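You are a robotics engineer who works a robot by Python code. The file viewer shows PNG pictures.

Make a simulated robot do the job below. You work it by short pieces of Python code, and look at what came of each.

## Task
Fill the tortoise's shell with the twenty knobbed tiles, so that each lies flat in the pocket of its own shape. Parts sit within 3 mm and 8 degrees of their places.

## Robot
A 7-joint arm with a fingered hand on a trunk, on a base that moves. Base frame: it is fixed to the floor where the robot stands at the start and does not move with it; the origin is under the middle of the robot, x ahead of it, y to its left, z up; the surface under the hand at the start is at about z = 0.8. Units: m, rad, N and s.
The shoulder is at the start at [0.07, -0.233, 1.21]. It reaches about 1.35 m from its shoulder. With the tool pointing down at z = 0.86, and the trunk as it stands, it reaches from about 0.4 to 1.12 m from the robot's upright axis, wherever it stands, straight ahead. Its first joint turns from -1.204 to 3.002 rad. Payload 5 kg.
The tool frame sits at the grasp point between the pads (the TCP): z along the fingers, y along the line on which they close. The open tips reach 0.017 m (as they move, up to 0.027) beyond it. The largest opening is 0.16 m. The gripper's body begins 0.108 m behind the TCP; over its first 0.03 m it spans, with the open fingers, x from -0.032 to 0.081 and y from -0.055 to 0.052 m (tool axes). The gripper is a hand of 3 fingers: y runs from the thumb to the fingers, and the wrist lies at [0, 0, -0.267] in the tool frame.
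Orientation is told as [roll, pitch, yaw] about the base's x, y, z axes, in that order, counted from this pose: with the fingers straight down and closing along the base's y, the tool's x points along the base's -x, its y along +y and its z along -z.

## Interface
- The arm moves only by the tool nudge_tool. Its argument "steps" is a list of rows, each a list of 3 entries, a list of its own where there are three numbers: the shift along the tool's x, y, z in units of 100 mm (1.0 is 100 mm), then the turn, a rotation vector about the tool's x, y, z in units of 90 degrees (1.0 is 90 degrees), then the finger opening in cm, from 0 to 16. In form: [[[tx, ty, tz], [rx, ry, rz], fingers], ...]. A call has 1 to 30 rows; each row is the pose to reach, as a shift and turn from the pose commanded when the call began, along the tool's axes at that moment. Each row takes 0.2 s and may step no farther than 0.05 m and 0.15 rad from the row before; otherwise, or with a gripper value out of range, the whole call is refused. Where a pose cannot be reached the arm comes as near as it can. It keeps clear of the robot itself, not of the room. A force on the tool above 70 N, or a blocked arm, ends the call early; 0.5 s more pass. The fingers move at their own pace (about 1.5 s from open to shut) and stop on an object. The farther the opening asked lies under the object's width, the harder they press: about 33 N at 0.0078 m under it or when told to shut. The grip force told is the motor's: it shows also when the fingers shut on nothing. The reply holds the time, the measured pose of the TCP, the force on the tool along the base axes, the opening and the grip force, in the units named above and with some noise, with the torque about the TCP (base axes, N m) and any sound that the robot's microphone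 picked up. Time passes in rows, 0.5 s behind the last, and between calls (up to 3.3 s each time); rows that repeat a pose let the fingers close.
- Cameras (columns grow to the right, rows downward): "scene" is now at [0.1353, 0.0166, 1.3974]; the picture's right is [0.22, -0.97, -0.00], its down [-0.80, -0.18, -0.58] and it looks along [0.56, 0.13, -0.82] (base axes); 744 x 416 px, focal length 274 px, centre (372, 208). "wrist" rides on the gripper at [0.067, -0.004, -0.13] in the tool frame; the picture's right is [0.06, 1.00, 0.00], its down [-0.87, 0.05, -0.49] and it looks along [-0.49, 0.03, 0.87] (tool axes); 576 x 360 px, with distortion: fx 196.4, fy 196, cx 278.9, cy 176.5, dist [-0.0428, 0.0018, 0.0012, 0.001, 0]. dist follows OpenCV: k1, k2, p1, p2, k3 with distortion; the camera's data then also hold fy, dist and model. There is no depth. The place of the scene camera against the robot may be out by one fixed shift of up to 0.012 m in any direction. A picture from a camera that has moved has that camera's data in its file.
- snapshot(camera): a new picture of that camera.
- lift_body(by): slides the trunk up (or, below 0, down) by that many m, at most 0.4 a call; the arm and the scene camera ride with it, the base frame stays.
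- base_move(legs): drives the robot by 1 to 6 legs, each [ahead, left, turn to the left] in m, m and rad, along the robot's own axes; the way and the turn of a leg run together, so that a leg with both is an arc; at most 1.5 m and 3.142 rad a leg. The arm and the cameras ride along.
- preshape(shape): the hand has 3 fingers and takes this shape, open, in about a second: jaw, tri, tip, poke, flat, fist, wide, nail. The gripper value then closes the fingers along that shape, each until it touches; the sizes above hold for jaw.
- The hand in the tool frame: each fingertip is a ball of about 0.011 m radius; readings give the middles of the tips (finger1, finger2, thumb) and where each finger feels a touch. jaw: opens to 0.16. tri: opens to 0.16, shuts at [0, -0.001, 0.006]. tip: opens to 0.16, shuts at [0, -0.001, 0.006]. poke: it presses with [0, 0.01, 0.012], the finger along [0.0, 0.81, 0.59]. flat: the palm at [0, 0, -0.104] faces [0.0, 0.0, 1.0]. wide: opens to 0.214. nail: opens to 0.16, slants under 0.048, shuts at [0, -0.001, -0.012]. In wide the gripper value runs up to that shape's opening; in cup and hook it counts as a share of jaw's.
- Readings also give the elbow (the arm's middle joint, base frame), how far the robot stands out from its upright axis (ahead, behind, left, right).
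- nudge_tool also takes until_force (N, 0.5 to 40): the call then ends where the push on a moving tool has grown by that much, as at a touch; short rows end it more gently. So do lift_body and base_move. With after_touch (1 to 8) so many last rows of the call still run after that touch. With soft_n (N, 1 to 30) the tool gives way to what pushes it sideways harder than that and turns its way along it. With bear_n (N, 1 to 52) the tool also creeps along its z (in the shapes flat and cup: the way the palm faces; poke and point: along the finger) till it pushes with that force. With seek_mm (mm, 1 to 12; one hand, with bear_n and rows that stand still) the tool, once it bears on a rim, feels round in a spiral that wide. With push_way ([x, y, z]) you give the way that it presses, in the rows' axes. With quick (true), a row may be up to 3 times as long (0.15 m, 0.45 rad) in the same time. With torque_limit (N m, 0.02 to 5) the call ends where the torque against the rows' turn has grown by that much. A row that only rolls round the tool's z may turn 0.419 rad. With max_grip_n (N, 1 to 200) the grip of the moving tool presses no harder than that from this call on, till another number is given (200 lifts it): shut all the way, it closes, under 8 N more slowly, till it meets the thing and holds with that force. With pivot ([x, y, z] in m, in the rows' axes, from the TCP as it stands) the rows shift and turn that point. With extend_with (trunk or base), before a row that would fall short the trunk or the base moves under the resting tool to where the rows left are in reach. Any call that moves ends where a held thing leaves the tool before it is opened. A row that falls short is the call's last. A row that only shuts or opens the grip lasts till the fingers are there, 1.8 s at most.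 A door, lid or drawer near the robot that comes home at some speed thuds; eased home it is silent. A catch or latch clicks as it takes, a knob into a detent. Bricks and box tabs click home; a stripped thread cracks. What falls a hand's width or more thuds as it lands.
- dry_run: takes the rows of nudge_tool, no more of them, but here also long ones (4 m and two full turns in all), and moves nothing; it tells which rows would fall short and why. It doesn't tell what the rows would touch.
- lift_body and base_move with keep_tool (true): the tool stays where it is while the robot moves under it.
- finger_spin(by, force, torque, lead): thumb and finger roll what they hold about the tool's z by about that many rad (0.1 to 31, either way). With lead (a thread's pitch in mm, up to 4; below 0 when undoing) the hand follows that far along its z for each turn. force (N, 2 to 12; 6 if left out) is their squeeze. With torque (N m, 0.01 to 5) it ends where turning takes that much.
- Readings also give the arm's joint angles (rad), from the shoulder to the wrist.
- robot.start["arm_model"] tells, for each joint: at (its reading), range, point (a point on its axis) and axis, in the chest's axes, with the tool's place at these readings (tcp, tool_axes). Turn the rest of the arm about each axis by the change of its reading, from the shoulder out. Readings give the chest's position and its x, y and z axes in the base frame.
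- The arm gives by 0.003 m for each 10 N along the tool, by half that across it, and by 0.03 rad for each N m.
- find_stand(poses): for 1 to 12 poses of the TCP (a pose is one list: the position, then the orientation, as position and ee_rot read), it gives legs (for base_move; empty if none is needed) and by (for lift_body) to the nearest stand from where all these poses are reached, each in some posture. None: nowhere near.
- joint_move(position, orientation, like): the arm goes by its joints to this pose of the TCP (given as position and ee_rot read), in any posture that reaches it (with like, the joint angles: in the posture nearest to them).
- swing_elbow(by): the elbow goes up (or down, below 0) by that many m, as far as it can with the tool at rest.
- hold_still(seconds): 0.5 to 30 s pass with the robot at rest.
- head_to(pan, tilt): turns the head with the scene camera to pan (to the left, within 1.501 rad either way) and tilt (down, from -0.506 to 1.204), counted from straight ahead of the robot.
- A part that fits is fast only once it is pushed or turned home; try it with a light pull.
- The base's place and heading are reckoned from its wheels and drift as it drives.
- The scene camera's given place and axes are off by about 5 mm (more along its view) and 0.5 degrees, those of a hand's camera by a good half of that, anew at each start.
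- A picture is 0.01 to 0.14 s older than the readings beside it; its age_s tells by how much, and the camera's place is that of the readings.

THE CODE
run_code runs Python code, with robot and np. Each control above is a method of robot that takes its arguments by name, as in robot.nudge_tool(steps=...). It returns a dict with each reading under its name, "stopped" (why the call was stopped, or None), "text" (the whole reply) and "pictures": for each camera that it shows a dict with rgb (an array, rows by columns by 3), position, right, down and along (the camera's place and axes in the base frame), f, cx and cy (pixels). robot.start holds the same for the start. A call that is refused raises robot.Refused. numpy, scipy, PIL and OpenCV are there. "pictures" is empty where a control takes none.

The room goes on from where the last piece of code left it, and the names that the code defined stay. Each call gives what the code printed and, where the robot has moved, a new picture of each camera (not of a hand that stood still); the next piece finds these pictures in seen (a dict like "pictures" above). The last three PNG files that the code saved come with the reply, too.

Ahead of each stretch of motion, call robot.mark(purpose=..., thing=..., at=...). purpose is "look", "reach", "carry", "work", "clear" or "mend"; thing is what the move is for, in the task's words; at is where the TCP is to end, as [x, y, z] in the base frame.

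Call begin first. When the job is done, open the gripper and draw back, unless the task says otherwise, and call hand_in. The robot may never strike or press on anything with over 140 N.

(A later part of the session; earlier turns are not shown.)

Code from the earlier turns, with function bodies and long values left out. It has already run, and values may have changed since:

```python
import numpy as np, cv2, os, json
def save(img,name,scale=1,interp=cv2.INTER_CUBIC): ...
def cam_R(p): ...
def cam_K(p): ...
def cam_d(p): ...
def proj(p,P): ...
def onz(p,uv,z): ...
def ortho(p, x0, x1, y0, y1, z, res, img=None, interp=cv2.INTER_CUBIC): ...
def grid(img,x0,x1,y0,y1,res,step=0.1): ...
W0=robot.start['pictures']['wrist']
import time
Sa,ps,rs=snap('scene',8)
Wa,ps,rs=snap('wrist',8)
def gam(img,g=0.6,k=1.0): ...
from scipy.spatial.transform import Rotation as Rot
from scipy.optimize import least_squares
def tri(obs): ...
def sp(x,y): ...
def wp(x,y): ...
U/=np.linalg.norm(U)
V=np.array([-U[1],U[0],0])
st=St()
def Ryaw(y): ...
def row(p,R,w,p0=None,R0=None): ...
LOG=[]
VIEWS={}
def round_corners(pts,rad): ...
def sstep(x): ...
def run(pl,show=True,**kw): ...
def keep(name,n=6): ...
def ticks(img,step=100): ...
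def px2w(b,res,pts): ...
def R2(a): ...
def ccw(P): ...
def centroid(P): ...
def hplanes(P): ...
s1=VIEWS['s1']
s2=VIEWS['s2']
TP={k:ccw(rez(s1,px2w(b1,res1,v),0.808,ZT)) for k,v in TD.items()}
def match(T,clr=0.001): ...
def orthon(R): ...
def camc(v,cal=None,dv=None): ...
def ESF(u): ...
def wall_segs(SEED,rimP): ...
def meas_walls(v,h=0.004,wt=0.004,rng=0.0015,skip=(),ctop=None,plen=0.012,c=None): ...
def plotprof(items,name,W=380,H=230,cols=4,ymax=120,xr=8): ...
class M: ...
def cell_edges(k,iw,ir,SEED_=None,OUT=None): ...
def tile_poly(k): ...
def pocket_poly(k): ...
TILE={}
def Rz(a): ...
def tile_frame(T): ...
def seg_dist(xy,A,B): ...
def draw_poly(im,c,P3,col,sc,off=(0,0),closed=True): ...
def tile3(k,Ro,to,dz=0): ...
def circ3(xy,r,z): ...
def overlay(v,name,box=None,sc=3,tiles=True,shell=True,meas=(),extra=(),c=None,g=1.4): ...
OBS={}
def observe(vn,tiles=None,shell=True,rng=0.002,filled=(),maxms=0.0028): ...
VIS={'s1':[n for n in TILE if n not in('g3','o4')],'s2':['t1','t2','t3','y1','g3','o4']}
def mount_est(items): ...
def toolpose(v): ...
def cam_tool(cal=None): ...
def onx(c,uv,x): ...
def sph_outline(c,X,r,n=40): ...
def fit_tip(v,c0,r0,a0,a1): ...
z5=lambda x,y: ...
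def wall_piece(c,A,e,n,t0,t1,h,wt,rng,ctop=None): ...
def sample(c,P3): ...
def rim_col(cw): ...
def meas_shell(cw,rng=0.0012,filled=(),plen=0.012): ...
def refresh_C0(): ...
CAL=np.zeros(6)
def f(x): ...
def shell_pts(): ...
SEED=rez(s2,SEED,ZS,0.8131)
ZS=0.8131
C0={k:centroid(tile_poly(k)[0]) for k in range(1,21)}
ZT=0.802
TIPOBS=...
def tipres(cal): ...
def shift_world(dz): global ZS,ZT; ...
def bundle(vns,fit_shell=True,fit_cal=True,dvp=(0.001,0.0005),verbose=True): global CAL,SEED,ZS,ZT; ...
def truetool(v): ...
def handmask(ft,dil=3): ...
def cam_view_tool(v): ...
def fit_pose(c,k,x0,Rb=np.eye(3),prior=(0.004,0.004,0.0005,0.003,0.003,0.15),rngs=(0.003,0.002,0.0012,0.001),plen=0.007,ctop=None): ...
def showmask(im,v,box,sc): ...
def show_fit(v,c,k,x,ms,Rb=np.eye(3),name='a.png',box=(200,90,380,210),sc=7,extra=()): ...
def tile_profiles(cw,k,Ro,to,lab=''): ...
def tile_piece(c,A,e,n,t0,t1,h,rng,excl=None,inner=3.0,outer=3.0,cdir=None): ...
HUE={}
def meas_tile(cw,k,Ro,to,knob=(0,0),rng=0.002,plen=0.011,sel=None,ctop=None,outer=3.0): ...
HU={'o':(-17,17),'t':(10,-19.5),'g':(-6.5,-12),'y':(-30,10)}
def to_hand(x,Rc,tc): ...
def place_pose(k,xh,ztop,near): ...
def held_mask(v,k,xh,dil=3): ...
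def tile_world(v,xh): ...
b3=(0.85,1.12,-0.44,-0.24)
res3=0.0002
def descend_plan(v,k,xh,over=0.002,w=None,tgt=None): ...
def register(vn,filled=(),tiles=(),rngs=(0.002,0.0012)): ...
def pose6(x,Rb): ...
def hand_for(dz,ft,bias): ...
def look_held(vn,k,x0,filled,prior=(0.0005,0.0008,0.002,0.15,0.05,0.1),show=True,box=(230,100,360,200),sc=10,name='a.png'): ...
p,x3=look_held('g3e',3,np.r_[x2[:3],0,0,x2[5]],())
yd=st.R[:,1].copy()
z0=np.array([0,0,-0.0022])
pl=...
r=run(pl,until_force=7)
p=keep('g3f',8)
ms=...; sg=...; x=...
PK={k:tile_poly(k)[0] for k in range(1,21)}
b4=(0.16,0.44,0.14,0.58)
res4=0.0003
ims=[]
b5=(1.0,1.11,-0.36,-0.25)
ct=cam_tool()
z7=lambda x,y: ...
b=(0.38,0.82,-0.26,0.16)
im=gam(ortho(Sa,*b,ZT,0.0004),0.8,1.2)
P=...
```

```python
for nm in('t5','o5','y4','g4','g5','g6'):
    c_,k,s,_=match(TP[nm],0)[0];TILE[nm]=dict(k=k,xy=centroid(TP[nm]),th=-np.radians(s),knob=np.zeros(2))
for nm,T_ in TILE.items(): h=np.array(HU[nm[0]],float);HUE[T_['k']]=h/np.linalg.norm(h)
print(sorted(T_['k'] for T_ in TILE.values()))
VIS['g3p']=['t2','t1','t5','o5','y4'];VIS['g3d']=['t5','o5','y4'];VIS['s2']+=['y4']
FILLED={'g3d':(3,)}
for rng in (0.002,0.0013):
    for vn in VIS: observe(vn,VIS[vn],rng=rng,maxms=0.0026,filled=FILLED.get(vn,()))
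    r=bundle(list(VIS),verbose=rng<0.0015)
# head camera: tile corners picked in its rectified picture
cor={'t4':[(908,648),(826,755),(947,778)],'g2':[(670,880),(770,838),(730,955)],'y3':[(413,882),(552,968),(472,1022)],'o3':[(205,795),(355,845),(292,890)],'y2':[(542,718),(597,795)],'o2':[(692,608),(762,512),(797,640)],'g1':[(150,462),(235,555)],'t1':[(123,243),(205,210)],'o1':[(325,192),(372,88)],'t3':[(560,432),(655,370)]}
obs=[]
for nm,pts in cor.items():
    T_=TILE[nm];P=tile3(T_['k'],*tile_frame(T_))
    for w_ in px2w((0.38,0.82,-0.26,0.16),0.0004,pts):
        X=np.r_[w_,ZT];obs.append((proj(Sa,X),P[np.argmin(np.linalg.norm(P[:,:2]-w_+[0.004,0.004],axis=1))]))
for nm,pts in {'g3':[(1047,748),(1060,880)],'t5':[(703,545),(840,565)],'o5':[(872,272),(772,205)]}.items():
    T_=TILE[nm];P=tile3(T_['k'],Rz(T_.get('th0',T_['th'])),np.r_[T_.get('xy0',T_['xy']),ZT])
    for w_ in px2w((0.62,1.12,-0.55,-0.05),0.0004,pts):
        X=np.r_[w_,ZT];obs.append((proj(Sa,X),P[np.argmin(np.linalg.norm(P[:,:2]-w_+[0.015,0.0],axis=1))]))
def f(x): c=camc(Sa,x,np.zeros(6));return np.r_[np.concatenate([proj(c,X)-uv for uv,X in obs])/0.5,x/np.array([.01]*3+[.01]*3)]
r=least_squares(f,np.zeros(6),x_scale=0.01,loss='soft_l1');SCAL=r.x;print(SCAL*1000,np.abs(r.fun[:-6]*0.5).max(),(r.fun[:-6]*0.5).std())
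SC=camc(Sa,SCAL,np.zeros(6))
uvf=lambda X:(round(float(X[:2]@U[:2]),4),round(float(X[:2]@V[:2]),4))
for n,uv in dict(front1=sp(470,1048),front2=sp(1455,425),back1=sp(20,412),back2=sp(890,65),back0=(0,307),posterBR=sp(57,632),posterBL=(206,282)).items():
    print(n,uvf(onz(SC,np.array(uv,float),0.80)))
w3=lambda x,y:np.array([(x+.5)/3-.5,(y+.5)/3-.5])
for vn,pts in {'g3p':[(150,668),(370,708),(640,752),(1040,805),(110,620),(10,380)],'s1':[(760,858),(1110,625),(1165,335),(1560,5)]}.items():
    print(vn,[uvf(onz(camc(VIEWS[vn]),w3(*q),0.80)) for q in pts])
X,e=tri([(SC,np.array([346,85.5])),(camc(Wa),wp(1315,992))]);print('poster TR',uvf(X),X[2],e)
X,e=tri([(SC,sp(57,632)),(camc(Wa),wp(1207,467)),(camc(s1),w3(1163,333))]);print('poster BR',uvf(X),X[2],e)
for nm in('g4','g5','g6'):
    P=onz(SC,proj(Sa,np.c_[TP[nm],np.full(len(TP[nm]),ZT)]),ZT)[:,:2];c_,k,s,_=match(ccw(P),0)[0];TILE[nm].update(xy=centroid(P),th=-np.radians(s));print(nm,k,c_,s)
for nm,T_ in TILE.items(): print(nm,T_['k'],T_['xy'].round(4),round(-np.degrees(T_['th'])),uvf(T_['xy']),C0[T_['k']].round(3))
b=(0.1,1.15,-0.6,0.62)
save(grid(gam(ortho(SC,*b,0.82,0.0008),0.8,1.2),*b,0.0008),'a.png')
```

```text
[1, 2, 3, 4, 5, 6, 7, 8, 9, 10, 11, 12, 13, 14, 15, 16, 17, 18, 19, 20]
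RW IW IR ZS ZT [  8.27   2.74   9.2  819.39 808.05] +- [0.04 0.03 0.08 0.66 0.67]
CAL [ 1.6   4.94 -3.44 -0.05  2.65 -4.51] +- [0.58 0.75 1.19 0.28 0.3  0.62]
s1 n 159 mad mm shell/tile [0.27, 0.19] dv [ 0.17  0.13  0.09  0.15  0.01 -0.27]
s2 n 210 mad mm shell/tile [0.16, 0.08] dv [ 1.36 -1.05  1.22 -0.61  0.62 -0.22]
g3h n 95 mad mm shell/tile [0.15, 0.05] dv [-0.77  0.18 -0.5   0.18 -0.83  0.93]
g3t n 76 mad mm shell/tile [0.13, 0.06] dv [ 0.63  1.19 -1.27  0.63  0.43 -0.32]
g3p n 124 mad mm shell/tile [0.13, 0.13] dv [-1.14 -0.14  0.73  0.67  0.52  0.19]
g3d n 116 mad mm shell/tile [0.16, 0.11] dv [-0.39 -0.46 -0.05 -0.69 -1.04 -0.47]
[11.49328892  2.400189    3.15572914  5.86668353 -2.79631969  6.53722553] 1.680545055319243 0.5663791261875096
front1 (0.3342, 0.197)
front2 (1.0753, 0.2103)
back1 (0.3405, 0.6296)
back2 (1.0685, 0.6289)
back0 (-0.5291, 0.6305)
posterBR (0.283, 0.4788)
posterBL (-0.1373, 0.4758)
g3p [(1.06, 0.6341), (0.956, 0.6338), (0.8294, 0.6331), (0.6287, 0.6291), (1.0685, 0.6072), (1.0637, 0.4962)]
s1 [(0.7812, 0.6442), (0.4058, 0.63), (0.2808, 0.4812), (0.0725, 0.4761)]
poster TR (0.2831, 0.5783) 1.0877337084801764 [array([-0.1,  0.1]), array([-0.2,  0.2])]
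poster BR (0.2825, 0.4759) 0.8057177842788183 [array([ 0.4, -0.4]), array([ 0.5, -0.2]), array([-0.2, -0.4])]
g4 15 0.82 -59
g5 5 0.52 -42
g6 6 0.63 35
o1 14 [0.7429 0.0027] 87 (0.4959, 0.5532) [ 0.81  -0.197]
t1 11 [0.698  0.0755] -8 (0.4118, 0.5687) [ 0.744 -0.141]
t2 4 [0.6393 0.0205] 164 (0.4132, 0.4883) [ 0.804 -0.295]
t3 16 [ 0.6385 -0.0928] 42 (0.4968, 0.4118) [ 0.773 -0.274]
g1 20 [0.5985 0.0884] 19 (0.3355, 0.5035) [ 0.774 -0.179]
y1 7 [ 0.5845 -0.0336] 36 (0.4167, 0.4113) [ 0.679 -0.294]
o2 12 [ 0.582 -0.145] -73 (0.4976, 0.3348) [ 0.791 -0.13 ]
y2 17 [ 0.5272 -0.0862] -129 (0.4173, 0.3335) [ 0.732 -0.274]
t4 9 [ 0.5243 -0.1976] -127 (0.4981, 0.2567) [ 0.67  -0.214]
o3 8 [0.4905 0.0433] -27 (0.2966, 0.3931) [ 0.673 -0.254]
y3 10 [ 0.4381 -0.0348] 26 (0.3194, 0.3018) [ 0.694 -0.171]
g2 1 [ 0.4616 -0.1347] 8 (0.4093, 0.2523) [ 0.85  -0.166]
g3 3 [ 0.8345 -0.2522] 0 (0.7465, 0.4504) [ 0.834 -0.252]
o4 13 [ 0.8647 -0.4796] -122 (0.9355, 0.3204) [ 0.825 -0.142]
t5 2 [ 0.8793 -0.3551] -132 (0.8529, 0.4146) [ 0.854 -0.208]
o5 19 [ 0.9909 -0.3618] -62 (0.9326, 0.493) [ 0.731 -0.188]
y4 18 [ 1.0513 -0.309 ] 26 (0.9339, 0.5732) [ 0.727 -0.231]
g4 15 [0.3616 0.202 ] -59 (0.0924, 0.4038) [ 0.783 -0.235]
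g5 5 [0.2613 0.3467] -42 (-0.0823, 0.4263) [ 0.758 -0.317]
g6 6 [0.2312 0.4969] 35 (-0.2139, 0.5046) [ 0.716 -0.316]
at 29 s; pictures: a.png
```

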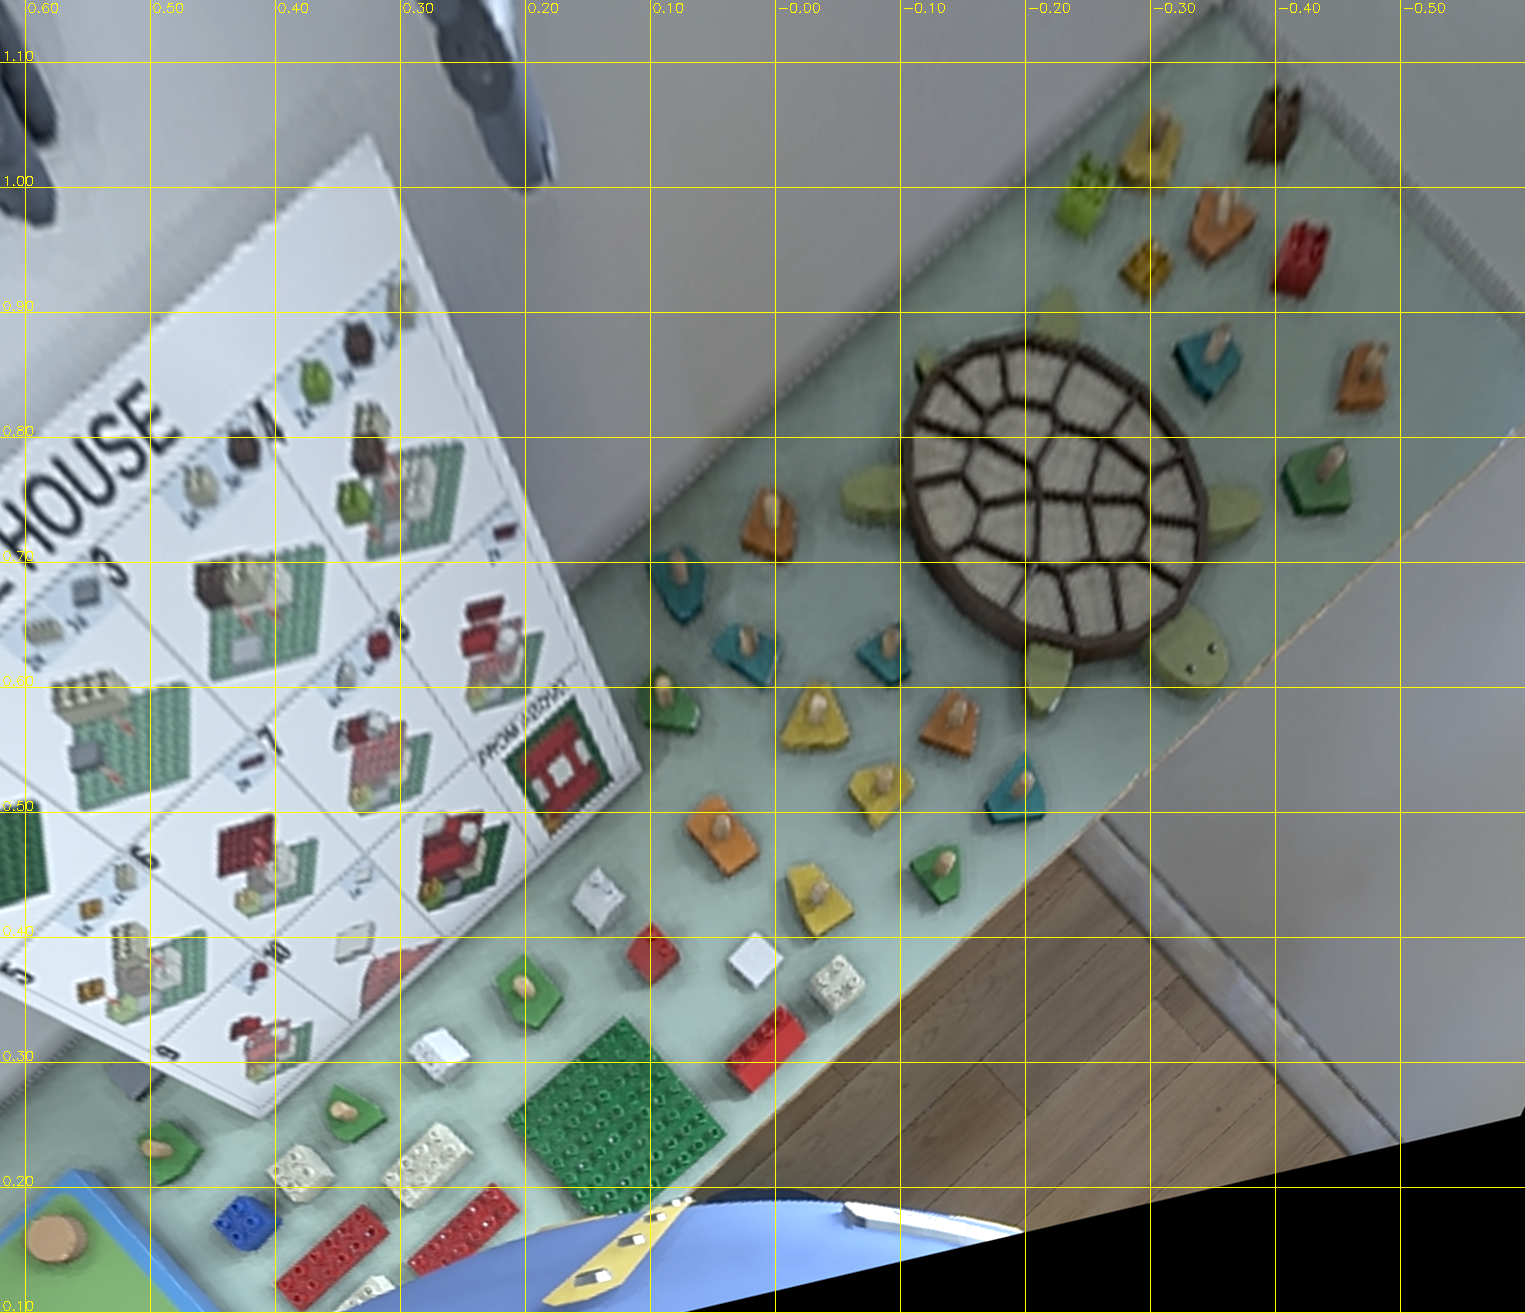

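```python
X,e=tri([(SC,np.array([622,97.])),(camc(Wa),wp(145,1275)),(camc(s2),w3(52,900))]);print('sill',uvf(X),X[2],e)
GPB=np.array([0.0078,0.0004,0.0188])
def hand_pts(yf=0.0205,yt=-0.0205):
    ch=[[(15,yf*1e3,6.5,11),(15,yf*1e3+19,-10,11.5),(15,56,-50,13),(15,42,-110,14)],[(-15,yf*1e3,6.5,11),(-15,yf*1e3+19,-10,11.5),(-15,56,-50,13),(-15,42,-110,14)],
        [(-15,6,5.5,11),(-15,26,-10,11.5)],[(0,yt*1e3,5.5,12),(0,yt*1e3-10,-17,13),(0,-58,-52,16),(0,-42,-110,15)],[(0,-22,-135,36),(0,22,-135,36)],[(45,-4,-150,15),(72,-4,-135,25)],[(0,0,-170,34),(0,0,-230,36),(0,0,-270,42),(0,0,-330,42)]]
    o=[]
    for c in ch:
        for a,b_ in zip(c[:-1],c[1:]): o+=list(np.linspace(a,b_,7))
    return np.array(o)/1000
HP_=hand_pts()
BR=[(0.995,-0.25,0.023),(1.055,-0.40,0.023),(0.95,-0.423,0.023),(0.432,0.142,0.023),(0.388,0.10,0.023),(0.362,-0.048,0.023),(0.305,0.27,0.023),(0.21,0.38,0.023),(0.172,0.425,0.023),(0.228,0.265,0.023),(0.205,0.29,0.023),(0.16,0.575,0.03),(0.195,0.56,0.018),(0.16,0.525,0.018)]
def d_cyl(P,xy,r,ztop):
    dr=np.linalg.norm(P[...,:2]-xy,axis=-1)-r;dz=P[...,2]-ztop
    return np.where((dr>0)&(dz>0),np.hypot(dr,dz),np.maximum(dr,dz))
YAWS=np.radians(np.arange(0,360,5))
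def hand_world(xy,ztop,yaws=YAWS):
    return np.array([(HP_[:,:3]-GPB)@Ryaw(y).T+np.r_[xy,ztop] for y in yaws])
def env_clear(P):
    u=P@U;v_=P@V;z=P[...,2];d=np.minimum(0.636-v_,1.07-u)
    a=np.array([0.1024,0.288]);a/=np.linalg.norm(a);s=(v_-0.474)*a[0]+(z-0.8)*a[1];n=(v_-0.474)*a[1]-(z-0.8)*a[0]
    dp=np.sqrt(np.maximum(np.maximum(-0.14-u,u-0.283),0)**2+np.maximum(np.maximum(-s,s-0.305),0)**2+np.maximum(np.maximum(-n,n-0.008),0)**2)
    d=np.minimum(d,dp)
    d=np.minimum(d,np.sqrt(np.maximum(1.0-u,0)**2+np.maximum(v_-0.34,0)**2+np.maximum(0.93-z,0)**2))
    for x_,y_,r_ in BR: d=np.minimum(d,d_cyl(P,np.array([x_,y_]),r_,0.826))
    return d
def shell_clear(P):
    N,D=hplanes(M.OUT);dr=(P[...,:2]@N.T-D).max(-1);dz=P[...,2]-ZS
    return np.where((dr>0)&(dz>0),np.hypot(dr,dz),np.maximum(dr,dz))
ZP=ZS-M.HP+M.HT
NAMES=[n for n in TILE if not TILE[n].get('done')]
def tables():
    global CP0,CPN,CQ0,CQN
    CP0={};CPN={};CQ0={};CQN={}
    for n in NAMES:
        T_=TILE[n];P=hand_world(T_['xy'],ZT);CP0[n]=(np.minimum(env_clear(P),shell_clear(P))-HP_[:,3]).min(1)
        CPN[n]={m:(d_cyl(P,TILE[m]['xy'],M.KR,ZT+M.KH)-HP_[:,3]).min(1) for m in NAMES if m!=n and np.linalg.norm(TILE[m]['xy']-T_['xy'])<0.1}
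        P=hand_world(C0[T_['k']],ZP);CQ0[n]=(env_clear(P)-HP_[:,3]).min(1)
        CQN[n]={m:(d_cyl(P,C0[TILE[m]['k']],M.KR,ZP+M.KH)-HP_[:,3]).min(1) for m in TILE if m!=n and np.linalg.norm(C0[TILE[m]['k']]-C0[T_['k']])<0.09}
tables()
def rngs(ok):
    d=np.degrees(YAWS).round().astype(int)
    if ok.all(): return 'all'
    st_=[i for i in range(72) if ok[i] and not ok[i-1]];o=[]
    for i in st_:
        j=i
        while ok[(j+1)%72]: j+=1
        o.append((int(d[i]),int(d[j%72])))
    return o
for n in NAMES:
    cq=np.min([CQ0[n]]+list(CQN[n].values()),0);cp=np.min([CP0[n]]+list(CPN[n].values()),0)
    print(n,TILE[n]['k'],round(-np.degrees(TILE[n]['th'])),'pick',rngs(cp>0.006),round(cp.max()*1000,1),'| place with all filled',rngs(cq>0.002),round(cq.max()*1000,1))
```

```text
sill (1.0562, 0.3862) 0.9193724061645511 [array([-1.,  2.]), array([0.4, 0.7]), array([-3.5,  3. ])]
o1 14 87 pick [(255, 180)] 31.8 | place with all filled [(5, 10), (265, 265)] 3.3
t1 11 -8 pick [(15, 80)] 17.8 | place with all filled [(165, 180), (225, 230), (285, 295), (345, 140)] 10.9
t2 4 164 pick all 43.3 | place with all filled [(175, 185), (250, 340)] 8.5
t3 16 42 pick all 38.6 | place with all filled [] 1.5
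g1 20 19 pick [(110, 140), (315, 350)] 19.0 | place with all filled [(180, 200), (340, 355)] 5.9
y1 7 36 pick all 43.3 | place with all filled [(105, 145), (195, 200)] 9.9
o2 12 -73 pick all 34.7 | place with all filled [(0, 20), (105, 115), (165, 175)] 6.3
y2 17 -129 pick all 43.4 | place with all filled [(95, 125)] 7.1
t4 9 -127 pick all 49.4 | place with all filled [(30, 140), (285, 305)] 16.7
o3 8 -27 pick all 55.4 | place with all filled [(105, 140), (285, 320)] 8.9
y3 10 26 pick [(150, 110)] 37.7 | place with all filled [(75, 125), (155, 165), (340, 20)] 13.7
g2 1 8 pick all 50.7 | place with all filled [(275, 325)] 8.5
o4 13 -122 pick [(55, 65), (175, 220), (275, 0)] 15.0 | place with all filled [(335, 350)] 4.7
t5 2 -132 pick all 43.2 | place with all filled [(215, 325)] 13.5
o5 19 -62 pick [(205, 215), (245, 245), (295, 120)] 22.8 | place with all filled [(0, 0), (185, 185)] 2.3
y4 18 26 pick [(20, 65)] 12.3 | place with all filled [(75, 140), (270, 290), (315, 315)] 7.4
g4 15 -59 pick all 34.1 | place with all filled [(30, 30), (55, 110), (260, 270)] 8.7
g5 5 -42 pick [(5, 5), (180, 185), (255, 290)] 13.6 | place with all filled [(170, 230), (270, 275), (295, 305)] 8.7
g6 6 35 pick [(80, 90), (105, 120), (175, 205), (225, 230), (265, 15)] 29.4 | place with all filled [(145, 200), (350, 350)] 10.3
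at 29 s; pictures: none, as the robot has not moved
```

```python
def env_clear(P):
    u=P@U;v_=P@V;z=P[...,2];d=np.minimum(0.636-v_,1.07-u)
    a=np.array([0.1024,0.288]);a/=np.linalg.norm(a);s=(v_-0.474)*a[0]+(z-0.8)*a[1];n=(v_-0.474)*a[1]-(z-0.8)*a[0]
    dp=np.sqrt(np.maximum(np.maximum(-0.14-u,u-0.283),0)**2+np.maximum(np.maximum(-s,s-0.305),0)**2+np.maximum(np.maximum(-n,n-0.008),0)**2)
    d=np.minimum(d,dp)
    d=np.minimum(d,np.sqrt(np.maximum(1.04-u,0)**2+np.maximum(v_-0.41,0)**2+np.maximum(0.88-z,0)**2))
    for x_,y_,r_ in BR: d=np.minimum(d,d_cyl(P,np.array([x_,y_]),r_,0.825))
    return d
tables()
YG=np.radians(np.arange(-180,360,5));YI=(np.arange(-180,360,5)//5)%72
def cJ7(xy,base):
    rel=np.asarray(xy)-np.array([0.07,-0.233])-base;r=np.linalg.norm(rel)
    return np.arctan2(rel[1],rel[0])+np.interp(r,[0.4,0.505,0.67,0.78,0.9,1.0],[1.6,1.44,1.17,1.01,0.75,0.4])
BASEC=np.array([-0.10,0.13]);FAR=['y4','o5','o4','t5']
def pen(c,good): return np.where(c<good,((good-c)/good)**2*25+np.where(c<good*0.4,200,0),0)
_cache={}
def node(n,done,atC):
    kp=frozenset(m for m in CPN[n] if m not in done);kq=frozenset(m for m in CQN[n] if m in done);key=(n,kp,kq,atC)
    if key in _cache: return _cache[key]
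    T_=TILE[n];cp=np.min([CP0[n]]+[CPN[n][m] for m in kp],0);cq=np.min([CQ0[n]]+[CQN[n][m] for m in kq],0)
    cp=np.minimum(cp,(np.roll(cp,1)+np.roll(cp,-1))/2);cq=np.minimum(cq,np.minimum(np.roll(cq,1),np.roll(cq,-1)))
    base=BASEC if atC else np.zeros(2);d=(-T_['th']+np.pi)%(2*np.pi)-np.pi;out=[]
    for dd in ([d,d-np.sign(d)*2*np.pi] if abs(d)>2.1 else [d]):
        yq=YG+dd;iq=np.round(np.degrees(yq)/5).astype(int)%72
        c=pen(cp[YI],0.014)+pen(cq[iq],0.008)+np.maximum(abs(dd)/0.14-12,0)
        j1=np.abs(YG-cJ7(T_['xy'],base));j2=np.abs(yq-cJ7(C0[T_['k']],base))
        c=c+np.maximum(j1-2.2,0)**2*30+np.maximum(j2-2.3,0)**2*30+(j1>2.75)*300+(j2>2.8)*300
        out.append((c,yq,cp[YI],cq[iq]))
    res=tuple(np.concatenate(z) for z in zip(*out))+(np.tile(YG,len(out)),)
    keepi=np.argsort(res[0])[:60];res=tuple(z[keepi] for z in res);_cache[key]=res;return res
def evalo(order,y0,done0,atC0=False,full=False):
    done=set(done0);cost=np.zeros(1);yq=np.array([y0]);atC=atC0;hist=[];extra=0
    for n in order:
        if n in('g5','g6'): atC=True
        if atC and n in FAR: extra+=500
        c,yq2,cp,cq,yp=node(n,done,atC);t=np.abs(yp[:,None]-yq[None])/0.14;tot=cost[None]+np.maximum(t-10,0)+0.25*t
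        b=tot.argmin(1);cost=tot.min(1)+c;yq=yq2;done.add(n);hist.append((n,b,yp,yq2,cp,cq))
    if not full: return cost.min()+extra
    i=cost.argmin();o=[]
    for n,b,yp,yq2,cp,cq in hist[::-1]: o.append((n,TILE[n]['k'],yp[i],yq2[i],cp[i],cq[i]));i=b[i]
    return o[::-1]
def anneal(order,y0,done0,atC0=False,iters=12000,seed=0,fix=0):
    rs=np.random.RandomState(seed);cur=list(order);cc=evalo(cur,y0,done0,atC0);best=(cc,cur)
    for it in range(iters):
        Tm=30*(0.3/30)**(it/iters);nw=list(cur);i,j=rs.randint(fix,len(cur),2)
        if rs.rand()<0.6: nw.insert(j,nw.pop(i))
        else: nw[i],nw[j]=nw[j],nw[i]
        c=evalo(nw,y0,done0,atC0)
        if c<cc or rs.rand()<np.exp((cc-c)/Tm): cur,cc=nw,c
        if cc<best[0]: best=(cc,cur)
    return best
t=time.time();res_=[anneal(['o5','y4','t5','o4']+[n for n in NAMES if n not in FAR],st.yaw,{'g3'},seed=s_) for s_ in range(3)];print(time.time()-t,[round(r_[0],1) for r_ in res_])
ORDER=min(res_)[1]
def showplan(ORDER,y0,done,atC0=False):
    PL=evalo(ORDER,y0,done,atC0,full=True)
    for n,k,a,b_,cp,cq in PL: print(n,k,'pick',round(np.degrees(a)),'place',round(np.degrees(b_)),'clear',round(cp*1000,1),round(cq*1000,1))
    return {n:(a,b_) for n,k,a,b_,cp,cq in PL}
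YP=showplan(ORDER,st.yaw,{'g3'})
```

```text
50.24805784225464 [np.float64(55.8), np.float64(55.4), np.float64(54.6)]
t5 2 pick 60 place -72 clear 18.5 9.6
g1 20 pick -25 place -6 clear 15.3 47.6
t2 4 pick -5 place 159 clear 22.0 13.6
o4 13 pick 160 place 38 clear 24.9 30.0
y4 18 pick 45 place 71 clear 12.0 34.0
o5 19 pick 95 place 33 clear 18.2 9.3
o1 14 pick 95 place 182 clear 15.5 7.7
g5 5 pick 180 place 138 clear 6.8 15.7
o2 12 pick 185 place 112 clear 24.6 10.0
t4 9 pick 120 place -7 clear 45.4 15.9
g6 6 pick -5 place 30 clear 13.5 8.2
y2 17 pick 55 place -74 clear 40.4 7.2
g2 1 pick -60 place -52 clear 96.8 6.6
t3 16 pick -45 place -3 clear 36.4 4.6
t1 11 pick 60 place 52 clear 16.5 9.1
y3 10 pick 65 place 91 clear 12.7 7.4
y1 7 pick 95 place 131 clear 112.8 18.3
o3 8 pick 145 place 118 clear 34.7 7.0
g4 15 pick 155 place 96 clear 28.8 6.0
at 29 s; pictures: none, as the robot has not moved
```

```python
def pen(c,good):
    if good==0.008: good=0.011;return np.where(c<good,((good-c)/good)**2*30+np.where(c<0.0035,200,0),0)
    return np.where(c<good,((good-c)/good)**2*25+np.where(c<good*0.4,200,0),0)
_cache.clear()
res_=[anneal(ORDER,st.yaw,{'g3'},seed=s_,fix=1,iters=15000) for s_ in range(4)];print([round(r_[0],1) for r_ in res_])
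ORDER=min(res_)[1];YP=showplan(ORDER,st.yaw,{'g3'})
def run(pl,show=True,**kw):
    st.R=Ryaw(st.yaw)
    rows=[row(p,Ryaw(y),w) for p,y,w in pl]
    r=robot.nudge_tool(steps=rows,**kw); LOG.append({k:v for k,v in r.items() if k!='pictures'}); st.last=r
    p,y,w=pl[-1]
    if r['stopped'] is not None:
        import re
        m=re.search(r'row (\d+)',r['stopped']);i=min(int(m.group(1)),len(pl))-1 if m else len(pl)-1
        y=pl[max(i-1,0)][1];w=pl[i][2];p=np.array(r['position'])
    st.p=np.array(p,float);st.yaw=y;st.w=w;st.R=Ryaw(y)
    if show: print((r['stopped'] or 'ok')[:60],'| t',r['clock'],r['position'],r['ee_rot'],'F',r['wrist_force'],'w',r['width'],'grip',r['grasp_force'],'q',r['joint angles'],r.get('sound',''))
    return r
def dry(pl):
    r=robot.dry_run(steps=[row(p,Ryaw(y),w,st.p,Ryaw(st.yaw)) for p,y,w in pl]);ok='every row is in reach' in r['text']
    if not ok: print(r['text'])
    return ok
def rnd(P): return [round(float(a),4) for a in P]
CN={'o':'orange','t':'teal','g':'green','y':'yellow'}
WOPEN=1.8;HOVER=0.026
def grasp_pose(nm,yaw): T_=TILE[nm];return np.r_[T_['xy'],T_.get('z',ZT)]-Ryaw(yaw)@GPB
def vplan(up,wps,down,yaw,w=None,vmax=0.04):
    "straight up, a rounded arc, straight down; the turn and the opening happen in the arc"
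    w=st.w if w is None else w
    P,s=round_corners([st.p]+list(wps),0.035);L=s[-1];sa=min(up,0.45*L);sb=max(L-down,0.55*L)
    for n in range(4,31):
        # rows are spread by a cost that counts travel, turning and the slow ends
        ss=np.linspace(0,L,400);fy=sstep((ss-sa)/(sb-sa))*0.35+np.clip((ss-sa)/(sb-sa),0,1)*0.65
        vloc=np.minimum(vmax,np.minimum(0.007+ss*0.7,0.0025+(L-ss)*0.75))
        dt=np.maximum(np.diff(ss)/vloc[1:],np.abs(np.diff(fy))*abs(yaw-st.yaw)/0.138);tt=np.r_[0,np.cumsum(dt)];n=int(np.ceil(tt[-1]));break
    si=np.interp(np.arange(1,n+1)/n*tt[-1],tt,ss);f_=np.interp(si,ss,fy)
    return [(np.array([np.interp(a,s,P[:,k]) for k in range(3)]),st.yaw+(yaw-st.yaw)*b_,w if a>sa else st.w) for a,b_ in zip(si,f_)]
def run_long(pl,**kw):
    while len(pl)>30: run(pl[:24],**kw);pl=pl[24:]
    return run(pl,**kw)
ZC=0.885
def reach(nm,yaw,via=()):
    G=grasp_pose(nm,yaw);H=G+[0,0,HOVER]
    pl=vplan(0.022,[np.r_[st.p[:2],ZC+0.005]]+list(via)+[np.r_[H[:2],ZC],H],0.008,yaw,WOPEN)
    if not dry(pl[::2]+pl[-1:]): raise Exception('out of reach')
    robot.mark(purpose='reach',thing='knob of the %s tile'%CN[nm[0]],at=rnd(G));print('rows',len(pl))
    return run_long(pl)
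st.p=truetool(VIEWS['g3f'])[1];st.yaw=0.897
r=reach('t5',YP['t5'][0]);print(r['fingertips'])
```

```text
[np.float64(80.8), np.float64(80.5), np.float64(78.8), np.float64(78.8)]
t5 2 pick 130 place -2 clear 35.2 14.1
o1 14 pick 20 place 107 clear 27.1 13.5
g1 20 pick 125 place 144 clear 11.5 22.8
o4 13 pick 155 place 33 clear 22.1 28.4
y4 18 pick 45 place 71 clear 12.0 34.0
o5 19 pick 100 place 38 clear 15.5 10.6
o3 8 pick 40 place 13 clear 40.1 16.6
t2 4 pick 15 place 179 clear 31.4 21.7
g5 5 pick 180 place 138 clear 6.8 15.7
o2 12 pick 190 place 117 clear 27.2 10.6
g6 6 pick 115 place 150 clear 9.2 25.0
t4 9 pick 180 place 53 clear 47.3 14.7
t1 11 pick 60 place 52 clear 16.5 9.1
y2 17 pick 55 place -74 clear 40.4 7.2
g2 1 pick -60 place -52 clear 96.8 6.6
t3 16 pick -45 place -3 clear 36.4 4.6
y3 10 pick 70 place 96 clear 10.7 9.5
y1 7 pick 90 place 126 clear 110.9 8.0
g4 15 pick 155 place 96 clear 28.8 6.0
rows 14
ok | t 32.4 [0.8748, -0.3484, 0.8493] [0.0, 0.001, 2.274] F [-0.7, -0.2, -0.2] w 0.0174 grip 0.1 q [1.937, 0.642, -2.227, 1.489, -1.164, 0.316, -1.457] 
[[0.0154, 0.0199, 0.0059], [-0.0146, 0.0204, 0.0062], [0.0005, -0.0217, 0.0053]]
at 32 s; pictures: scene, wrist
```

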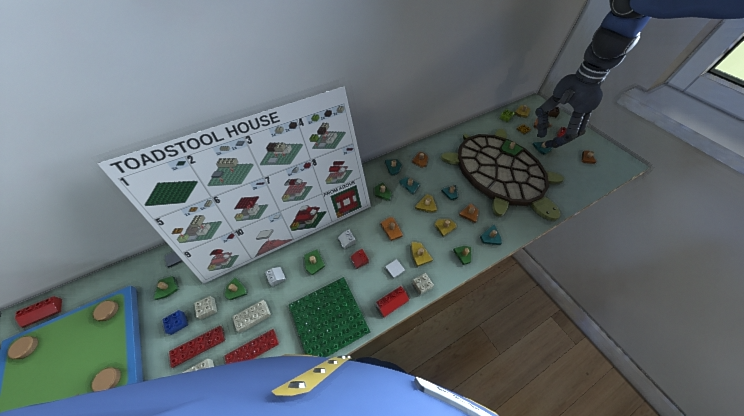

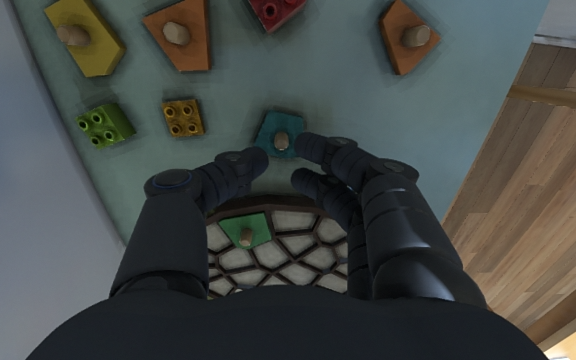

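```python
import scipy.sparse as sps
OBJ={}
for nm,T_ in TILE.items():
    OBJ[nm]=dict(k=T_['k'],xy=T_.get('xy0',T_['xy']).copy(),th=T_.get('th0',T_['th']),lvl='T',knob=np.zeros(2))
OBJ['g3P']=dict(k=3,xy=TILE['g3']['xy'].copy(),th=TILE['g3']['th'],lvl='P',knob=np.zeros(2))
CUR={nm:nm for nm in TILE};CUR['g3']='g3P'
for nm in TILE: TILE[nm]=OBJ[CUR[nm]]
ZP=ZS-M.HP+M.HT
def tile_frame(T): return Rz(T['th']),np.r_[T['xy'],ZP if T.get('lvl')=='P' else ZT]
def refresh_C0():
    for k in range(1,21):
        c=centroid(tile_poly(k)[0])
        for T in OBJ.values():
            if T['k']==k: T['xy']=T['xy']+R2(T['th'])@(c-C0[k])
        C0[k]=c
def filled_now(): return tuple(T['k'] for T in TILE.values() if T['lvl']=='P' and not T.get('held'))
def knob_mask(cw,keys):
    m=np.zeros((360,576),np.uint8)
    for key in keys:
        Ro,to=tile_frame(OBJ[key]);uv=proj(cw,np.r_[circ3((0,0),M.KR,0.002),circ3((0,0),M.KR,M.KH)]+to)
        if np.isfinite(uv).all() and np.abs(uv).max()<2000: cv2.fillConvexPoly(m,cv2.convexHull(np.round(uv).astype(np.int32)),1)
    return cv2.dilate(m,np.ones((3,3),np.uint8))>0
def observe(vn,rng=0.0015,maxms=0.002,wide=None):
    v=VIEWS[vn];cw=camc(v);keys=v['objs'];cw['mask']=v['mask']|knob_mask(cw,keys);o=[]
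    fl=tuple(OBJ[q]['k'] for q in keys if OBJ[q]['lvl']=='P')+tuple(v.get('cover',()))
    for m in meas_shell(cw,min(rng,0.002),fl): m['obj']='shell';o.append(m)
    for key in keys:
        T=OBJ[key];Ro,to=tile_frame(T);uv=proj(cw,to)
        if not np.isfinite(uv).all() or not(-30<uv[0]<606 and -30<uv[1]<390) or np.linalg.norm(to-cw['position'])>(0.36 if vn[0]!='s' else 0.5): continue
        ht=M.HT
        if T['lvl']=='P': M.HT=ZP-ZS+0.001
        try: ms=meas_tile(cw,T['k'],Ro,to,rng=(wide[1] if wide and key==wide[0] else rng if T['lvl']=='T' else min(rng,0.0012)),outer=3.0 if T['lvl']=='T' else 1.8)
        finally: M.HT=ht
        for m in ms: m.update(obj=key,kind='tile');o.append(m)
    o=[m for m in o if m['ms']<maxms and m['sd']<0.6*m['ms']];OBS[vn]=o;return o
def bundle(vns,glob=True,dvp=(0.001,0.0008),tprior=None,verbose=True):
    global SEED,ZS,ZT,ZP,CAL
    obs=[(i,m) for i,vn in enumerate(vns) for m in OBS[vn]]
    tn=sorted({m['obj'] for _,m in obs if m['obj']!='shell'}) or ['g3P'];ti={n:i for i,n in enumerate(tn)};nt=len(tn);nv=len(vns)
    vi=np.array([i for i,_ in obs]);uv=np.array([m['uv'] for _,m in obs]);sd=np.array([np.hypot(m['sd'],0.00008) for _,m in obs])
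    rc=np.c_[cv2.undistortPointsIter(uv.reshape(-1,1,2),cam_K(W0),cam_d(W0),None,None,(3,50,1e-9)).reshape(-1,2),np.ones(len(uv))]
    isT=np.array([m['obj']!='shell' for _,m in obs]);tix=np.array([ti.get(m['obj'],0) for _,m in obs]);isW=np.array([m['lab'][0]=='w' for _,m in obs])
    isP=isT&np.array([OBJ[n]['lvl']=='P' for n in tn])[tix];sd=np.where(isP,np.hypot(sd,0.00015),sd)
    la=np.array([m['lab'][1]-(m['lab'][0]=='w') for _,m in obs]);lb=np.array([m['lab'][2]-1 if m['lab'][0]=='w' else 0 for _,m in obs]);isIn=np.array([m['kind']=='in' for _,m in obs])
    c0=np.array([C0[OBJ[n]['k']] for n in tn]);Rg=np.array([orthon(cam_R(VIEWS[n])) for n in vns]);pg=np.array([VIEWS[n]['position'] for n in vns])
    G=84;x0=np.r_[SEED.ravel(),M.OUT.ravel(),M.RW,M.IW,M.IR,ZS,ZT,CAL,ZP,np.concatenate([np.r_[OBJ[n]['xy'],OBJ[n]['th']] for n in tn]),np.concatenate([VIEWS[n].get('dv',np.zeros(6)) for n in vns])]
    xp=x0.copy();xp[77:83]=0 if glob else CAL;xp[G+3*nt:]=np.concatenate([VIEWS[n].get('dv0',np.zeros(6)) for n in vns])
    tpr=np.concatenate([(tprior(n) if tprior else [0.005,0.005,0.1]) for n in tn])
    sp_=np.r_[np.full(72,0.002),0.002,0.002,0.002,0.01,0.01,[0.005]*3,[0.003,0.003,0.006],0.002,tpr,np.concatenate([VIEWS[n].get('dvp',np.repeat(dvp,3)) for n in vns])]
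    free=np.ones(len(x0),bool);free[:G]=glob;nob=len(sd);sd=np.r_[sd,np.full(2*len(TIPOBS),0.0007)];cache={}
    def res(x):
        S=x[:40].reshape(-1,2);O=x[40:72].reshape(-1,2);RW,IW,IR,zs,zt=x[72:77];tp=x[G:G+3*nt].reshape(-1,3);dv=x[G+3*nt:].reshape(-1,6)+x[77:83]
        R=Rot.from_rotvec(dv[:,:3]).as_matrix()@Rg;pc=pg+np.einsum('vji,vj->vi',Rg,dv[:,3:])
        d=np.einsum('nj,nji->ni',rc,R[vi]);z=np.where(isP,x[83],np.where(isT,zt,zs));X=pc[vi,:2]+d[:,:2]*((z-pc[vi,2])/d[:,2])[:,None]
        q=X-tp[tix,:2];cs,sn=np.cos(tp[tix,2]),np.sin(tp[tix,2]);Xt=np.c_[cs*q[:,0]+sn*q[:,1],-sn*q[:,0]+cs*q[:,1]]+c0[tix];X=np.where(isT[:,None],Xt,X)
        nw=S[lb]-S[la];nw/=np.linalg.norm(nw,axis=1,keepdims=True)+1e-12;rw=((X-(S[la]+S[lb])/2)*nw).sum(1)+isT*IW
        N,D=hplanes(O);k=np.minimum(la,15);rr=(X*N[k]).sum(1)-D[k]+np.where(isT,IR,isIn*RW)
        key=tuple(x[77:83])
        if key not in cache: cache[key]=tipres(x[77:83])/1000
        return np.r_[np.where(isW,rw,rr),cache[key]]
    x=x0.copy();ar=np.arange(nob)
    for it in range(8):
        r=res(x)/sd;w=1/(1+(r/2.0)**2) if it>0 else 1/(1+(r/6)**2);w[nob:]=1
        if it in (0,1,4):
            Jm=np.zeros((len(r),len(x)))
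            for j in range(G if glob else 0): xx=x.copy();xx[j]+=1e-6;Jm[:,j]=(res(xx)/sd-r)/1e-6
            for j in range(3): xx=x.copy();xx[G+j:G+3*nt:3]+=1e-6;Jm[ar,G+3*tix+j]=((res(xx)/sd-r)/1e-6)[:nob]
            for j in range(6): xx=x.copy();xx[G+3*nt+j::6]+=1e-6;Jm[ar,G+3*nt+6*vi+j]=((res(xx)/sd-r)/1e-6)[:nob]
            Jm=sps.csr_matrix(Jm[:,free])
        H=(Jm.T@sps.diags(w)@Jm).toarray()+np.diag(1/sp_[free]**2);g=Jm.T@(w*r)+(x-xp)[free]/sp_[free]**2
        x[free]-=np.linalg.solve(H,g)
    r=res(x)[:nob];sg=np.zeros(len(x));sg[free]=np.sqrt(np.diag(np.linalg.inv(H)))
    if glob: SEED=x[:40].reshape(-1,2).copy();M.OUT=x[40:72].reshape(-1,2).copy();M.RW,M.IW,M.IR,ZS,ZT=x[72:77];CAL=x[77:83].copy();ZP=x[83]
    for n,t,s_ in zip(tn,x[G:G+3*nt].reshape(-1,3),sg[G:G+3*nt].reshape(-1,3)): OBJ[n].update(xy=t[:2].copy(),th=t[2],sg=s_)
    for n,d,s_ in zip(vns,x[G+3*nt:].reshape(-1,6),sg[G+3*nt:].reshape(-1,6)): VIEWS[n]['dv']=d.copy();VIEWS[n]['sg']=s_
    for (i,m),ri,s in zip(obs,r,sd): m['res']=ri;m['ok']=abs(ri)<3*s
    if glob: refresh_C0()
    if verbose:
        if glob: print('RW IW IR ZS ZT ZP',(x[[72,73,74,75,76,83]]*1000).round(2),'CAL',(CAL*1000).round(2),'+-',(sg[77:83]*1000).round(2))
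        for i,n in enumerate(vns if verbose>1 or not glob else []):
            print(' ',n,'n/mad shell,table,placed',[(int(b.sum()),round(float(np.median(np.abs(r[b])))*1480,2)) if b.any() else None for b in ((vi==i)&~isT,(vi==i)&isT&~isP,(vi==i)&isP)],'dv',(VIEWS[n]['dv']*1000).round(1))
GV=list(VIS)
for vn in GV: VIEWS[vn]['objs']=list(VIS[vn]);VIEWS[vn]['cover']=FILLED.get(vn,())
def newview(vn,n=8):
    p=keep(vn,n);p['hmask']=handmask(st.last['fingertips'],2);p['mask']=p['hmask'].copy();p['objs']=[CUR[m] for m in TILE if not TILE[m].get('held')];p['cmd']=(st.p.copy(),st.yaw);return p
def register(vn,target=None,wide=0.003):
    tp=lambda n:[0.005,0.005,0.1] if n==target else [0.0004,0.0004,0.01]
    for i,rng in enumerate((0.0025,0.0016,0.0012)):
        observe(vn,rng,wide=(target,wide) if i==0 else None)
        if len(OBS[vn])<3: print('few landmarks');continue
        bundle([vn],glob=False,tprior=tp,verbose=i==2)
def regroup(extra=(),verbose=1,reobs=False):
    for vn in extra:
        if vn not in GV: GV.append(vn)
    if reobs:
        for vn in GV: observe(vn,0.0013,0.0026 if vn[0]=='s' else 0.002)
    bundle(GV,verbose=verbose)
p=newview('t5h');register('t5h','t5');regroup(['t5h'],2,True)
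overlay(p,'a.png',None,3,meas=OBS['t5h'])
Rc,tc=truetool(p);print('knob in tool',Rc.T@(np.r_[TILE['t5']['xy'],ZT]-tc)*1000,'tool-cmd',(tc-st.p)*1000)
```

```text
t5h n/mad shell,table,placed [(41, 0.18), (33, 0.12), (12, 0.24)] dv [ 0.3 -0.5  0.5  0.4  0.8 -2. ]
RW IW IR ZS ZT ZP [  8.25   2.79   9.18 819.03 808.17 823.16] CAL [ 1.09  4.4  -3.4  -0.12  2.76 -4.25] +- [0.53 0.82 1.31 0.27 0.29 0.58]
  s1 n/mad shell,table,placed [(46, 0.33), (112, 0.16), None] dv [ 0.  -0.  -0.3 -0.1  0.1  0.1]
  s2 n/mad shell,table,placed [(166, 0.16), (52, 0.08), None] dv [ 0.5 -0.1  1.1 -0.4  0.7 -0.2]
  g3h n/mad shell,table,placed [(85, 0.15), (12, 0.08), None] dv [-0.7 -0.1 -0.6  0.2 -1.1  1.2]
  g3t n/mad shell,table,placed [(65, 0.14), (15, 0.06), None] dv [ 0.7  0.9 -1.   0.7  0.3 -0.1]
  g3p n/mad shell,table,placed [(80, 0.15), (28, 0.08), None] dv [-1.6 -0.5  0.5  0.7  0.4  0.6]
  g3d n/mad shell,table,placed [(83, 0.14), (27, 0.1), None] dv [-0.4 -0.8 -0.2 -0.7 -1.2 -0.1]
  t5h n/mad shell,table,placed [(41, 0.16), (34, 0.11), (12, 0.07)] dv [ 1.4  0.5  0.9  0.4  0.5 -1.6]
knob in tool [ 8.26783577  1.30130289 41.92972929] tool-cmd [-0.02031109  1.36310284 -2.77849481]
at 32 s; pictures: a.png
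```

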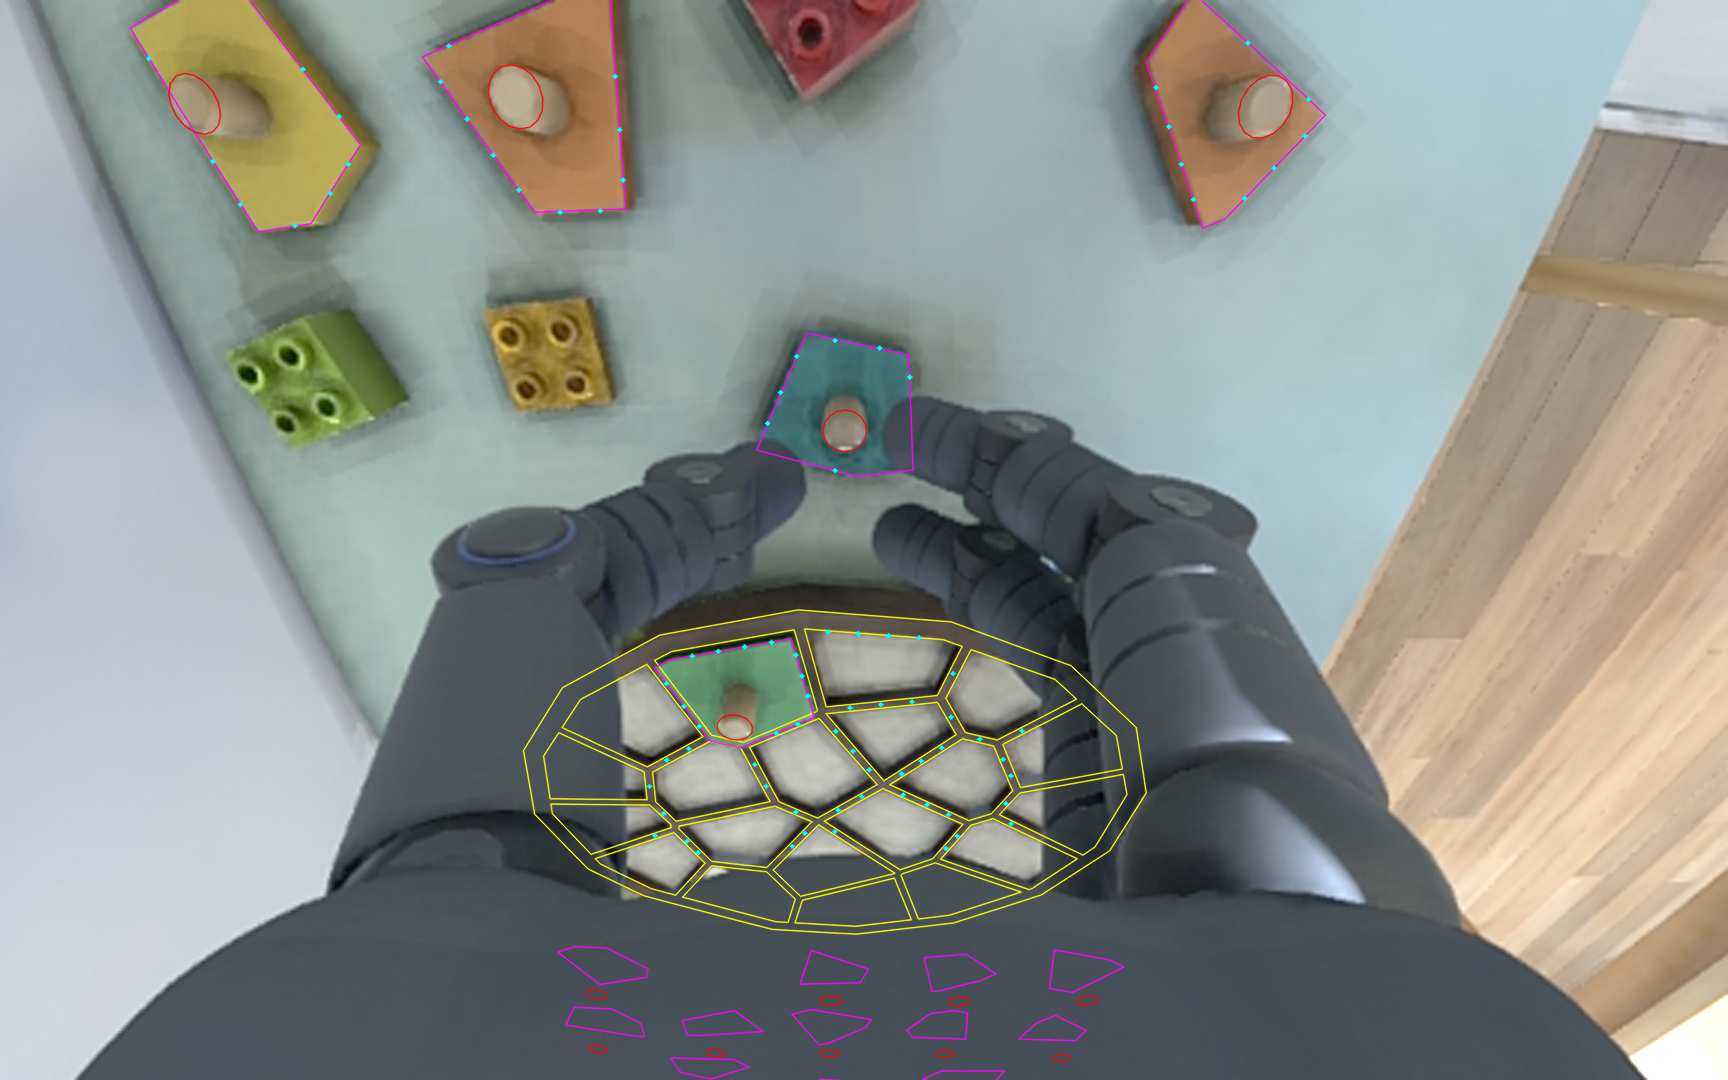

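```python
M.HP=0.0045
def grasp(nm,vn,grip=8):
    v=VIEWS[vn];Rc,tc=truetool(v);T_=TILE[nm];kn=Rc.T@(tile_frame(T_)[1]-tc);d=Rc@(kn-GPB)
    st.p=tc.copy();G=st.p+d;print('grasp shift',(d*1000).round(1))
    pl=[(st.p+d*np.array([a,a,b_]),st.yaw,st.w) for a,b_ in [(0.8,0.25),(1,0.6),(1,0.87),(1,1)]]+[(G,st.yaw,0.0)]
    robot.mark(purpose='reach',thing='knob of the %s tile'%CN[nm[0]],at=rnd(G))
    r=run(pl,max_grip_n=grip);print(r['fingertips'],r.get('touch'));return r
r=grasp('t5','t5h')
p=keep('t5g',6)
overlay(p,'a.png',(200,90,380,210),7,True,False,g=1.7)
```

```text
grasp shift [ -0.3  -1.  -23.1]
ok | t 34.7 [0.8762, -0.3489, 0.8277] [-0.003, 0.002, 2.275] F [-0.2, 1.2, 2.2] w 0.0004 grip 8.3 q [1.902, 0.649, -2.208, 1.482, -1.161, 0.29, -1.463] 
[[0.0148, 0.0144, 0.0076], [-0.0146, 0.009, 0.0056], [-0.0001, -0.0121, 0.0055]] [[0.0113, 0.0074, 0.0088], None, [0.0032, -0.0073, 0.0102]]
at 35 s; pictures: scene, wrist, a.png
```

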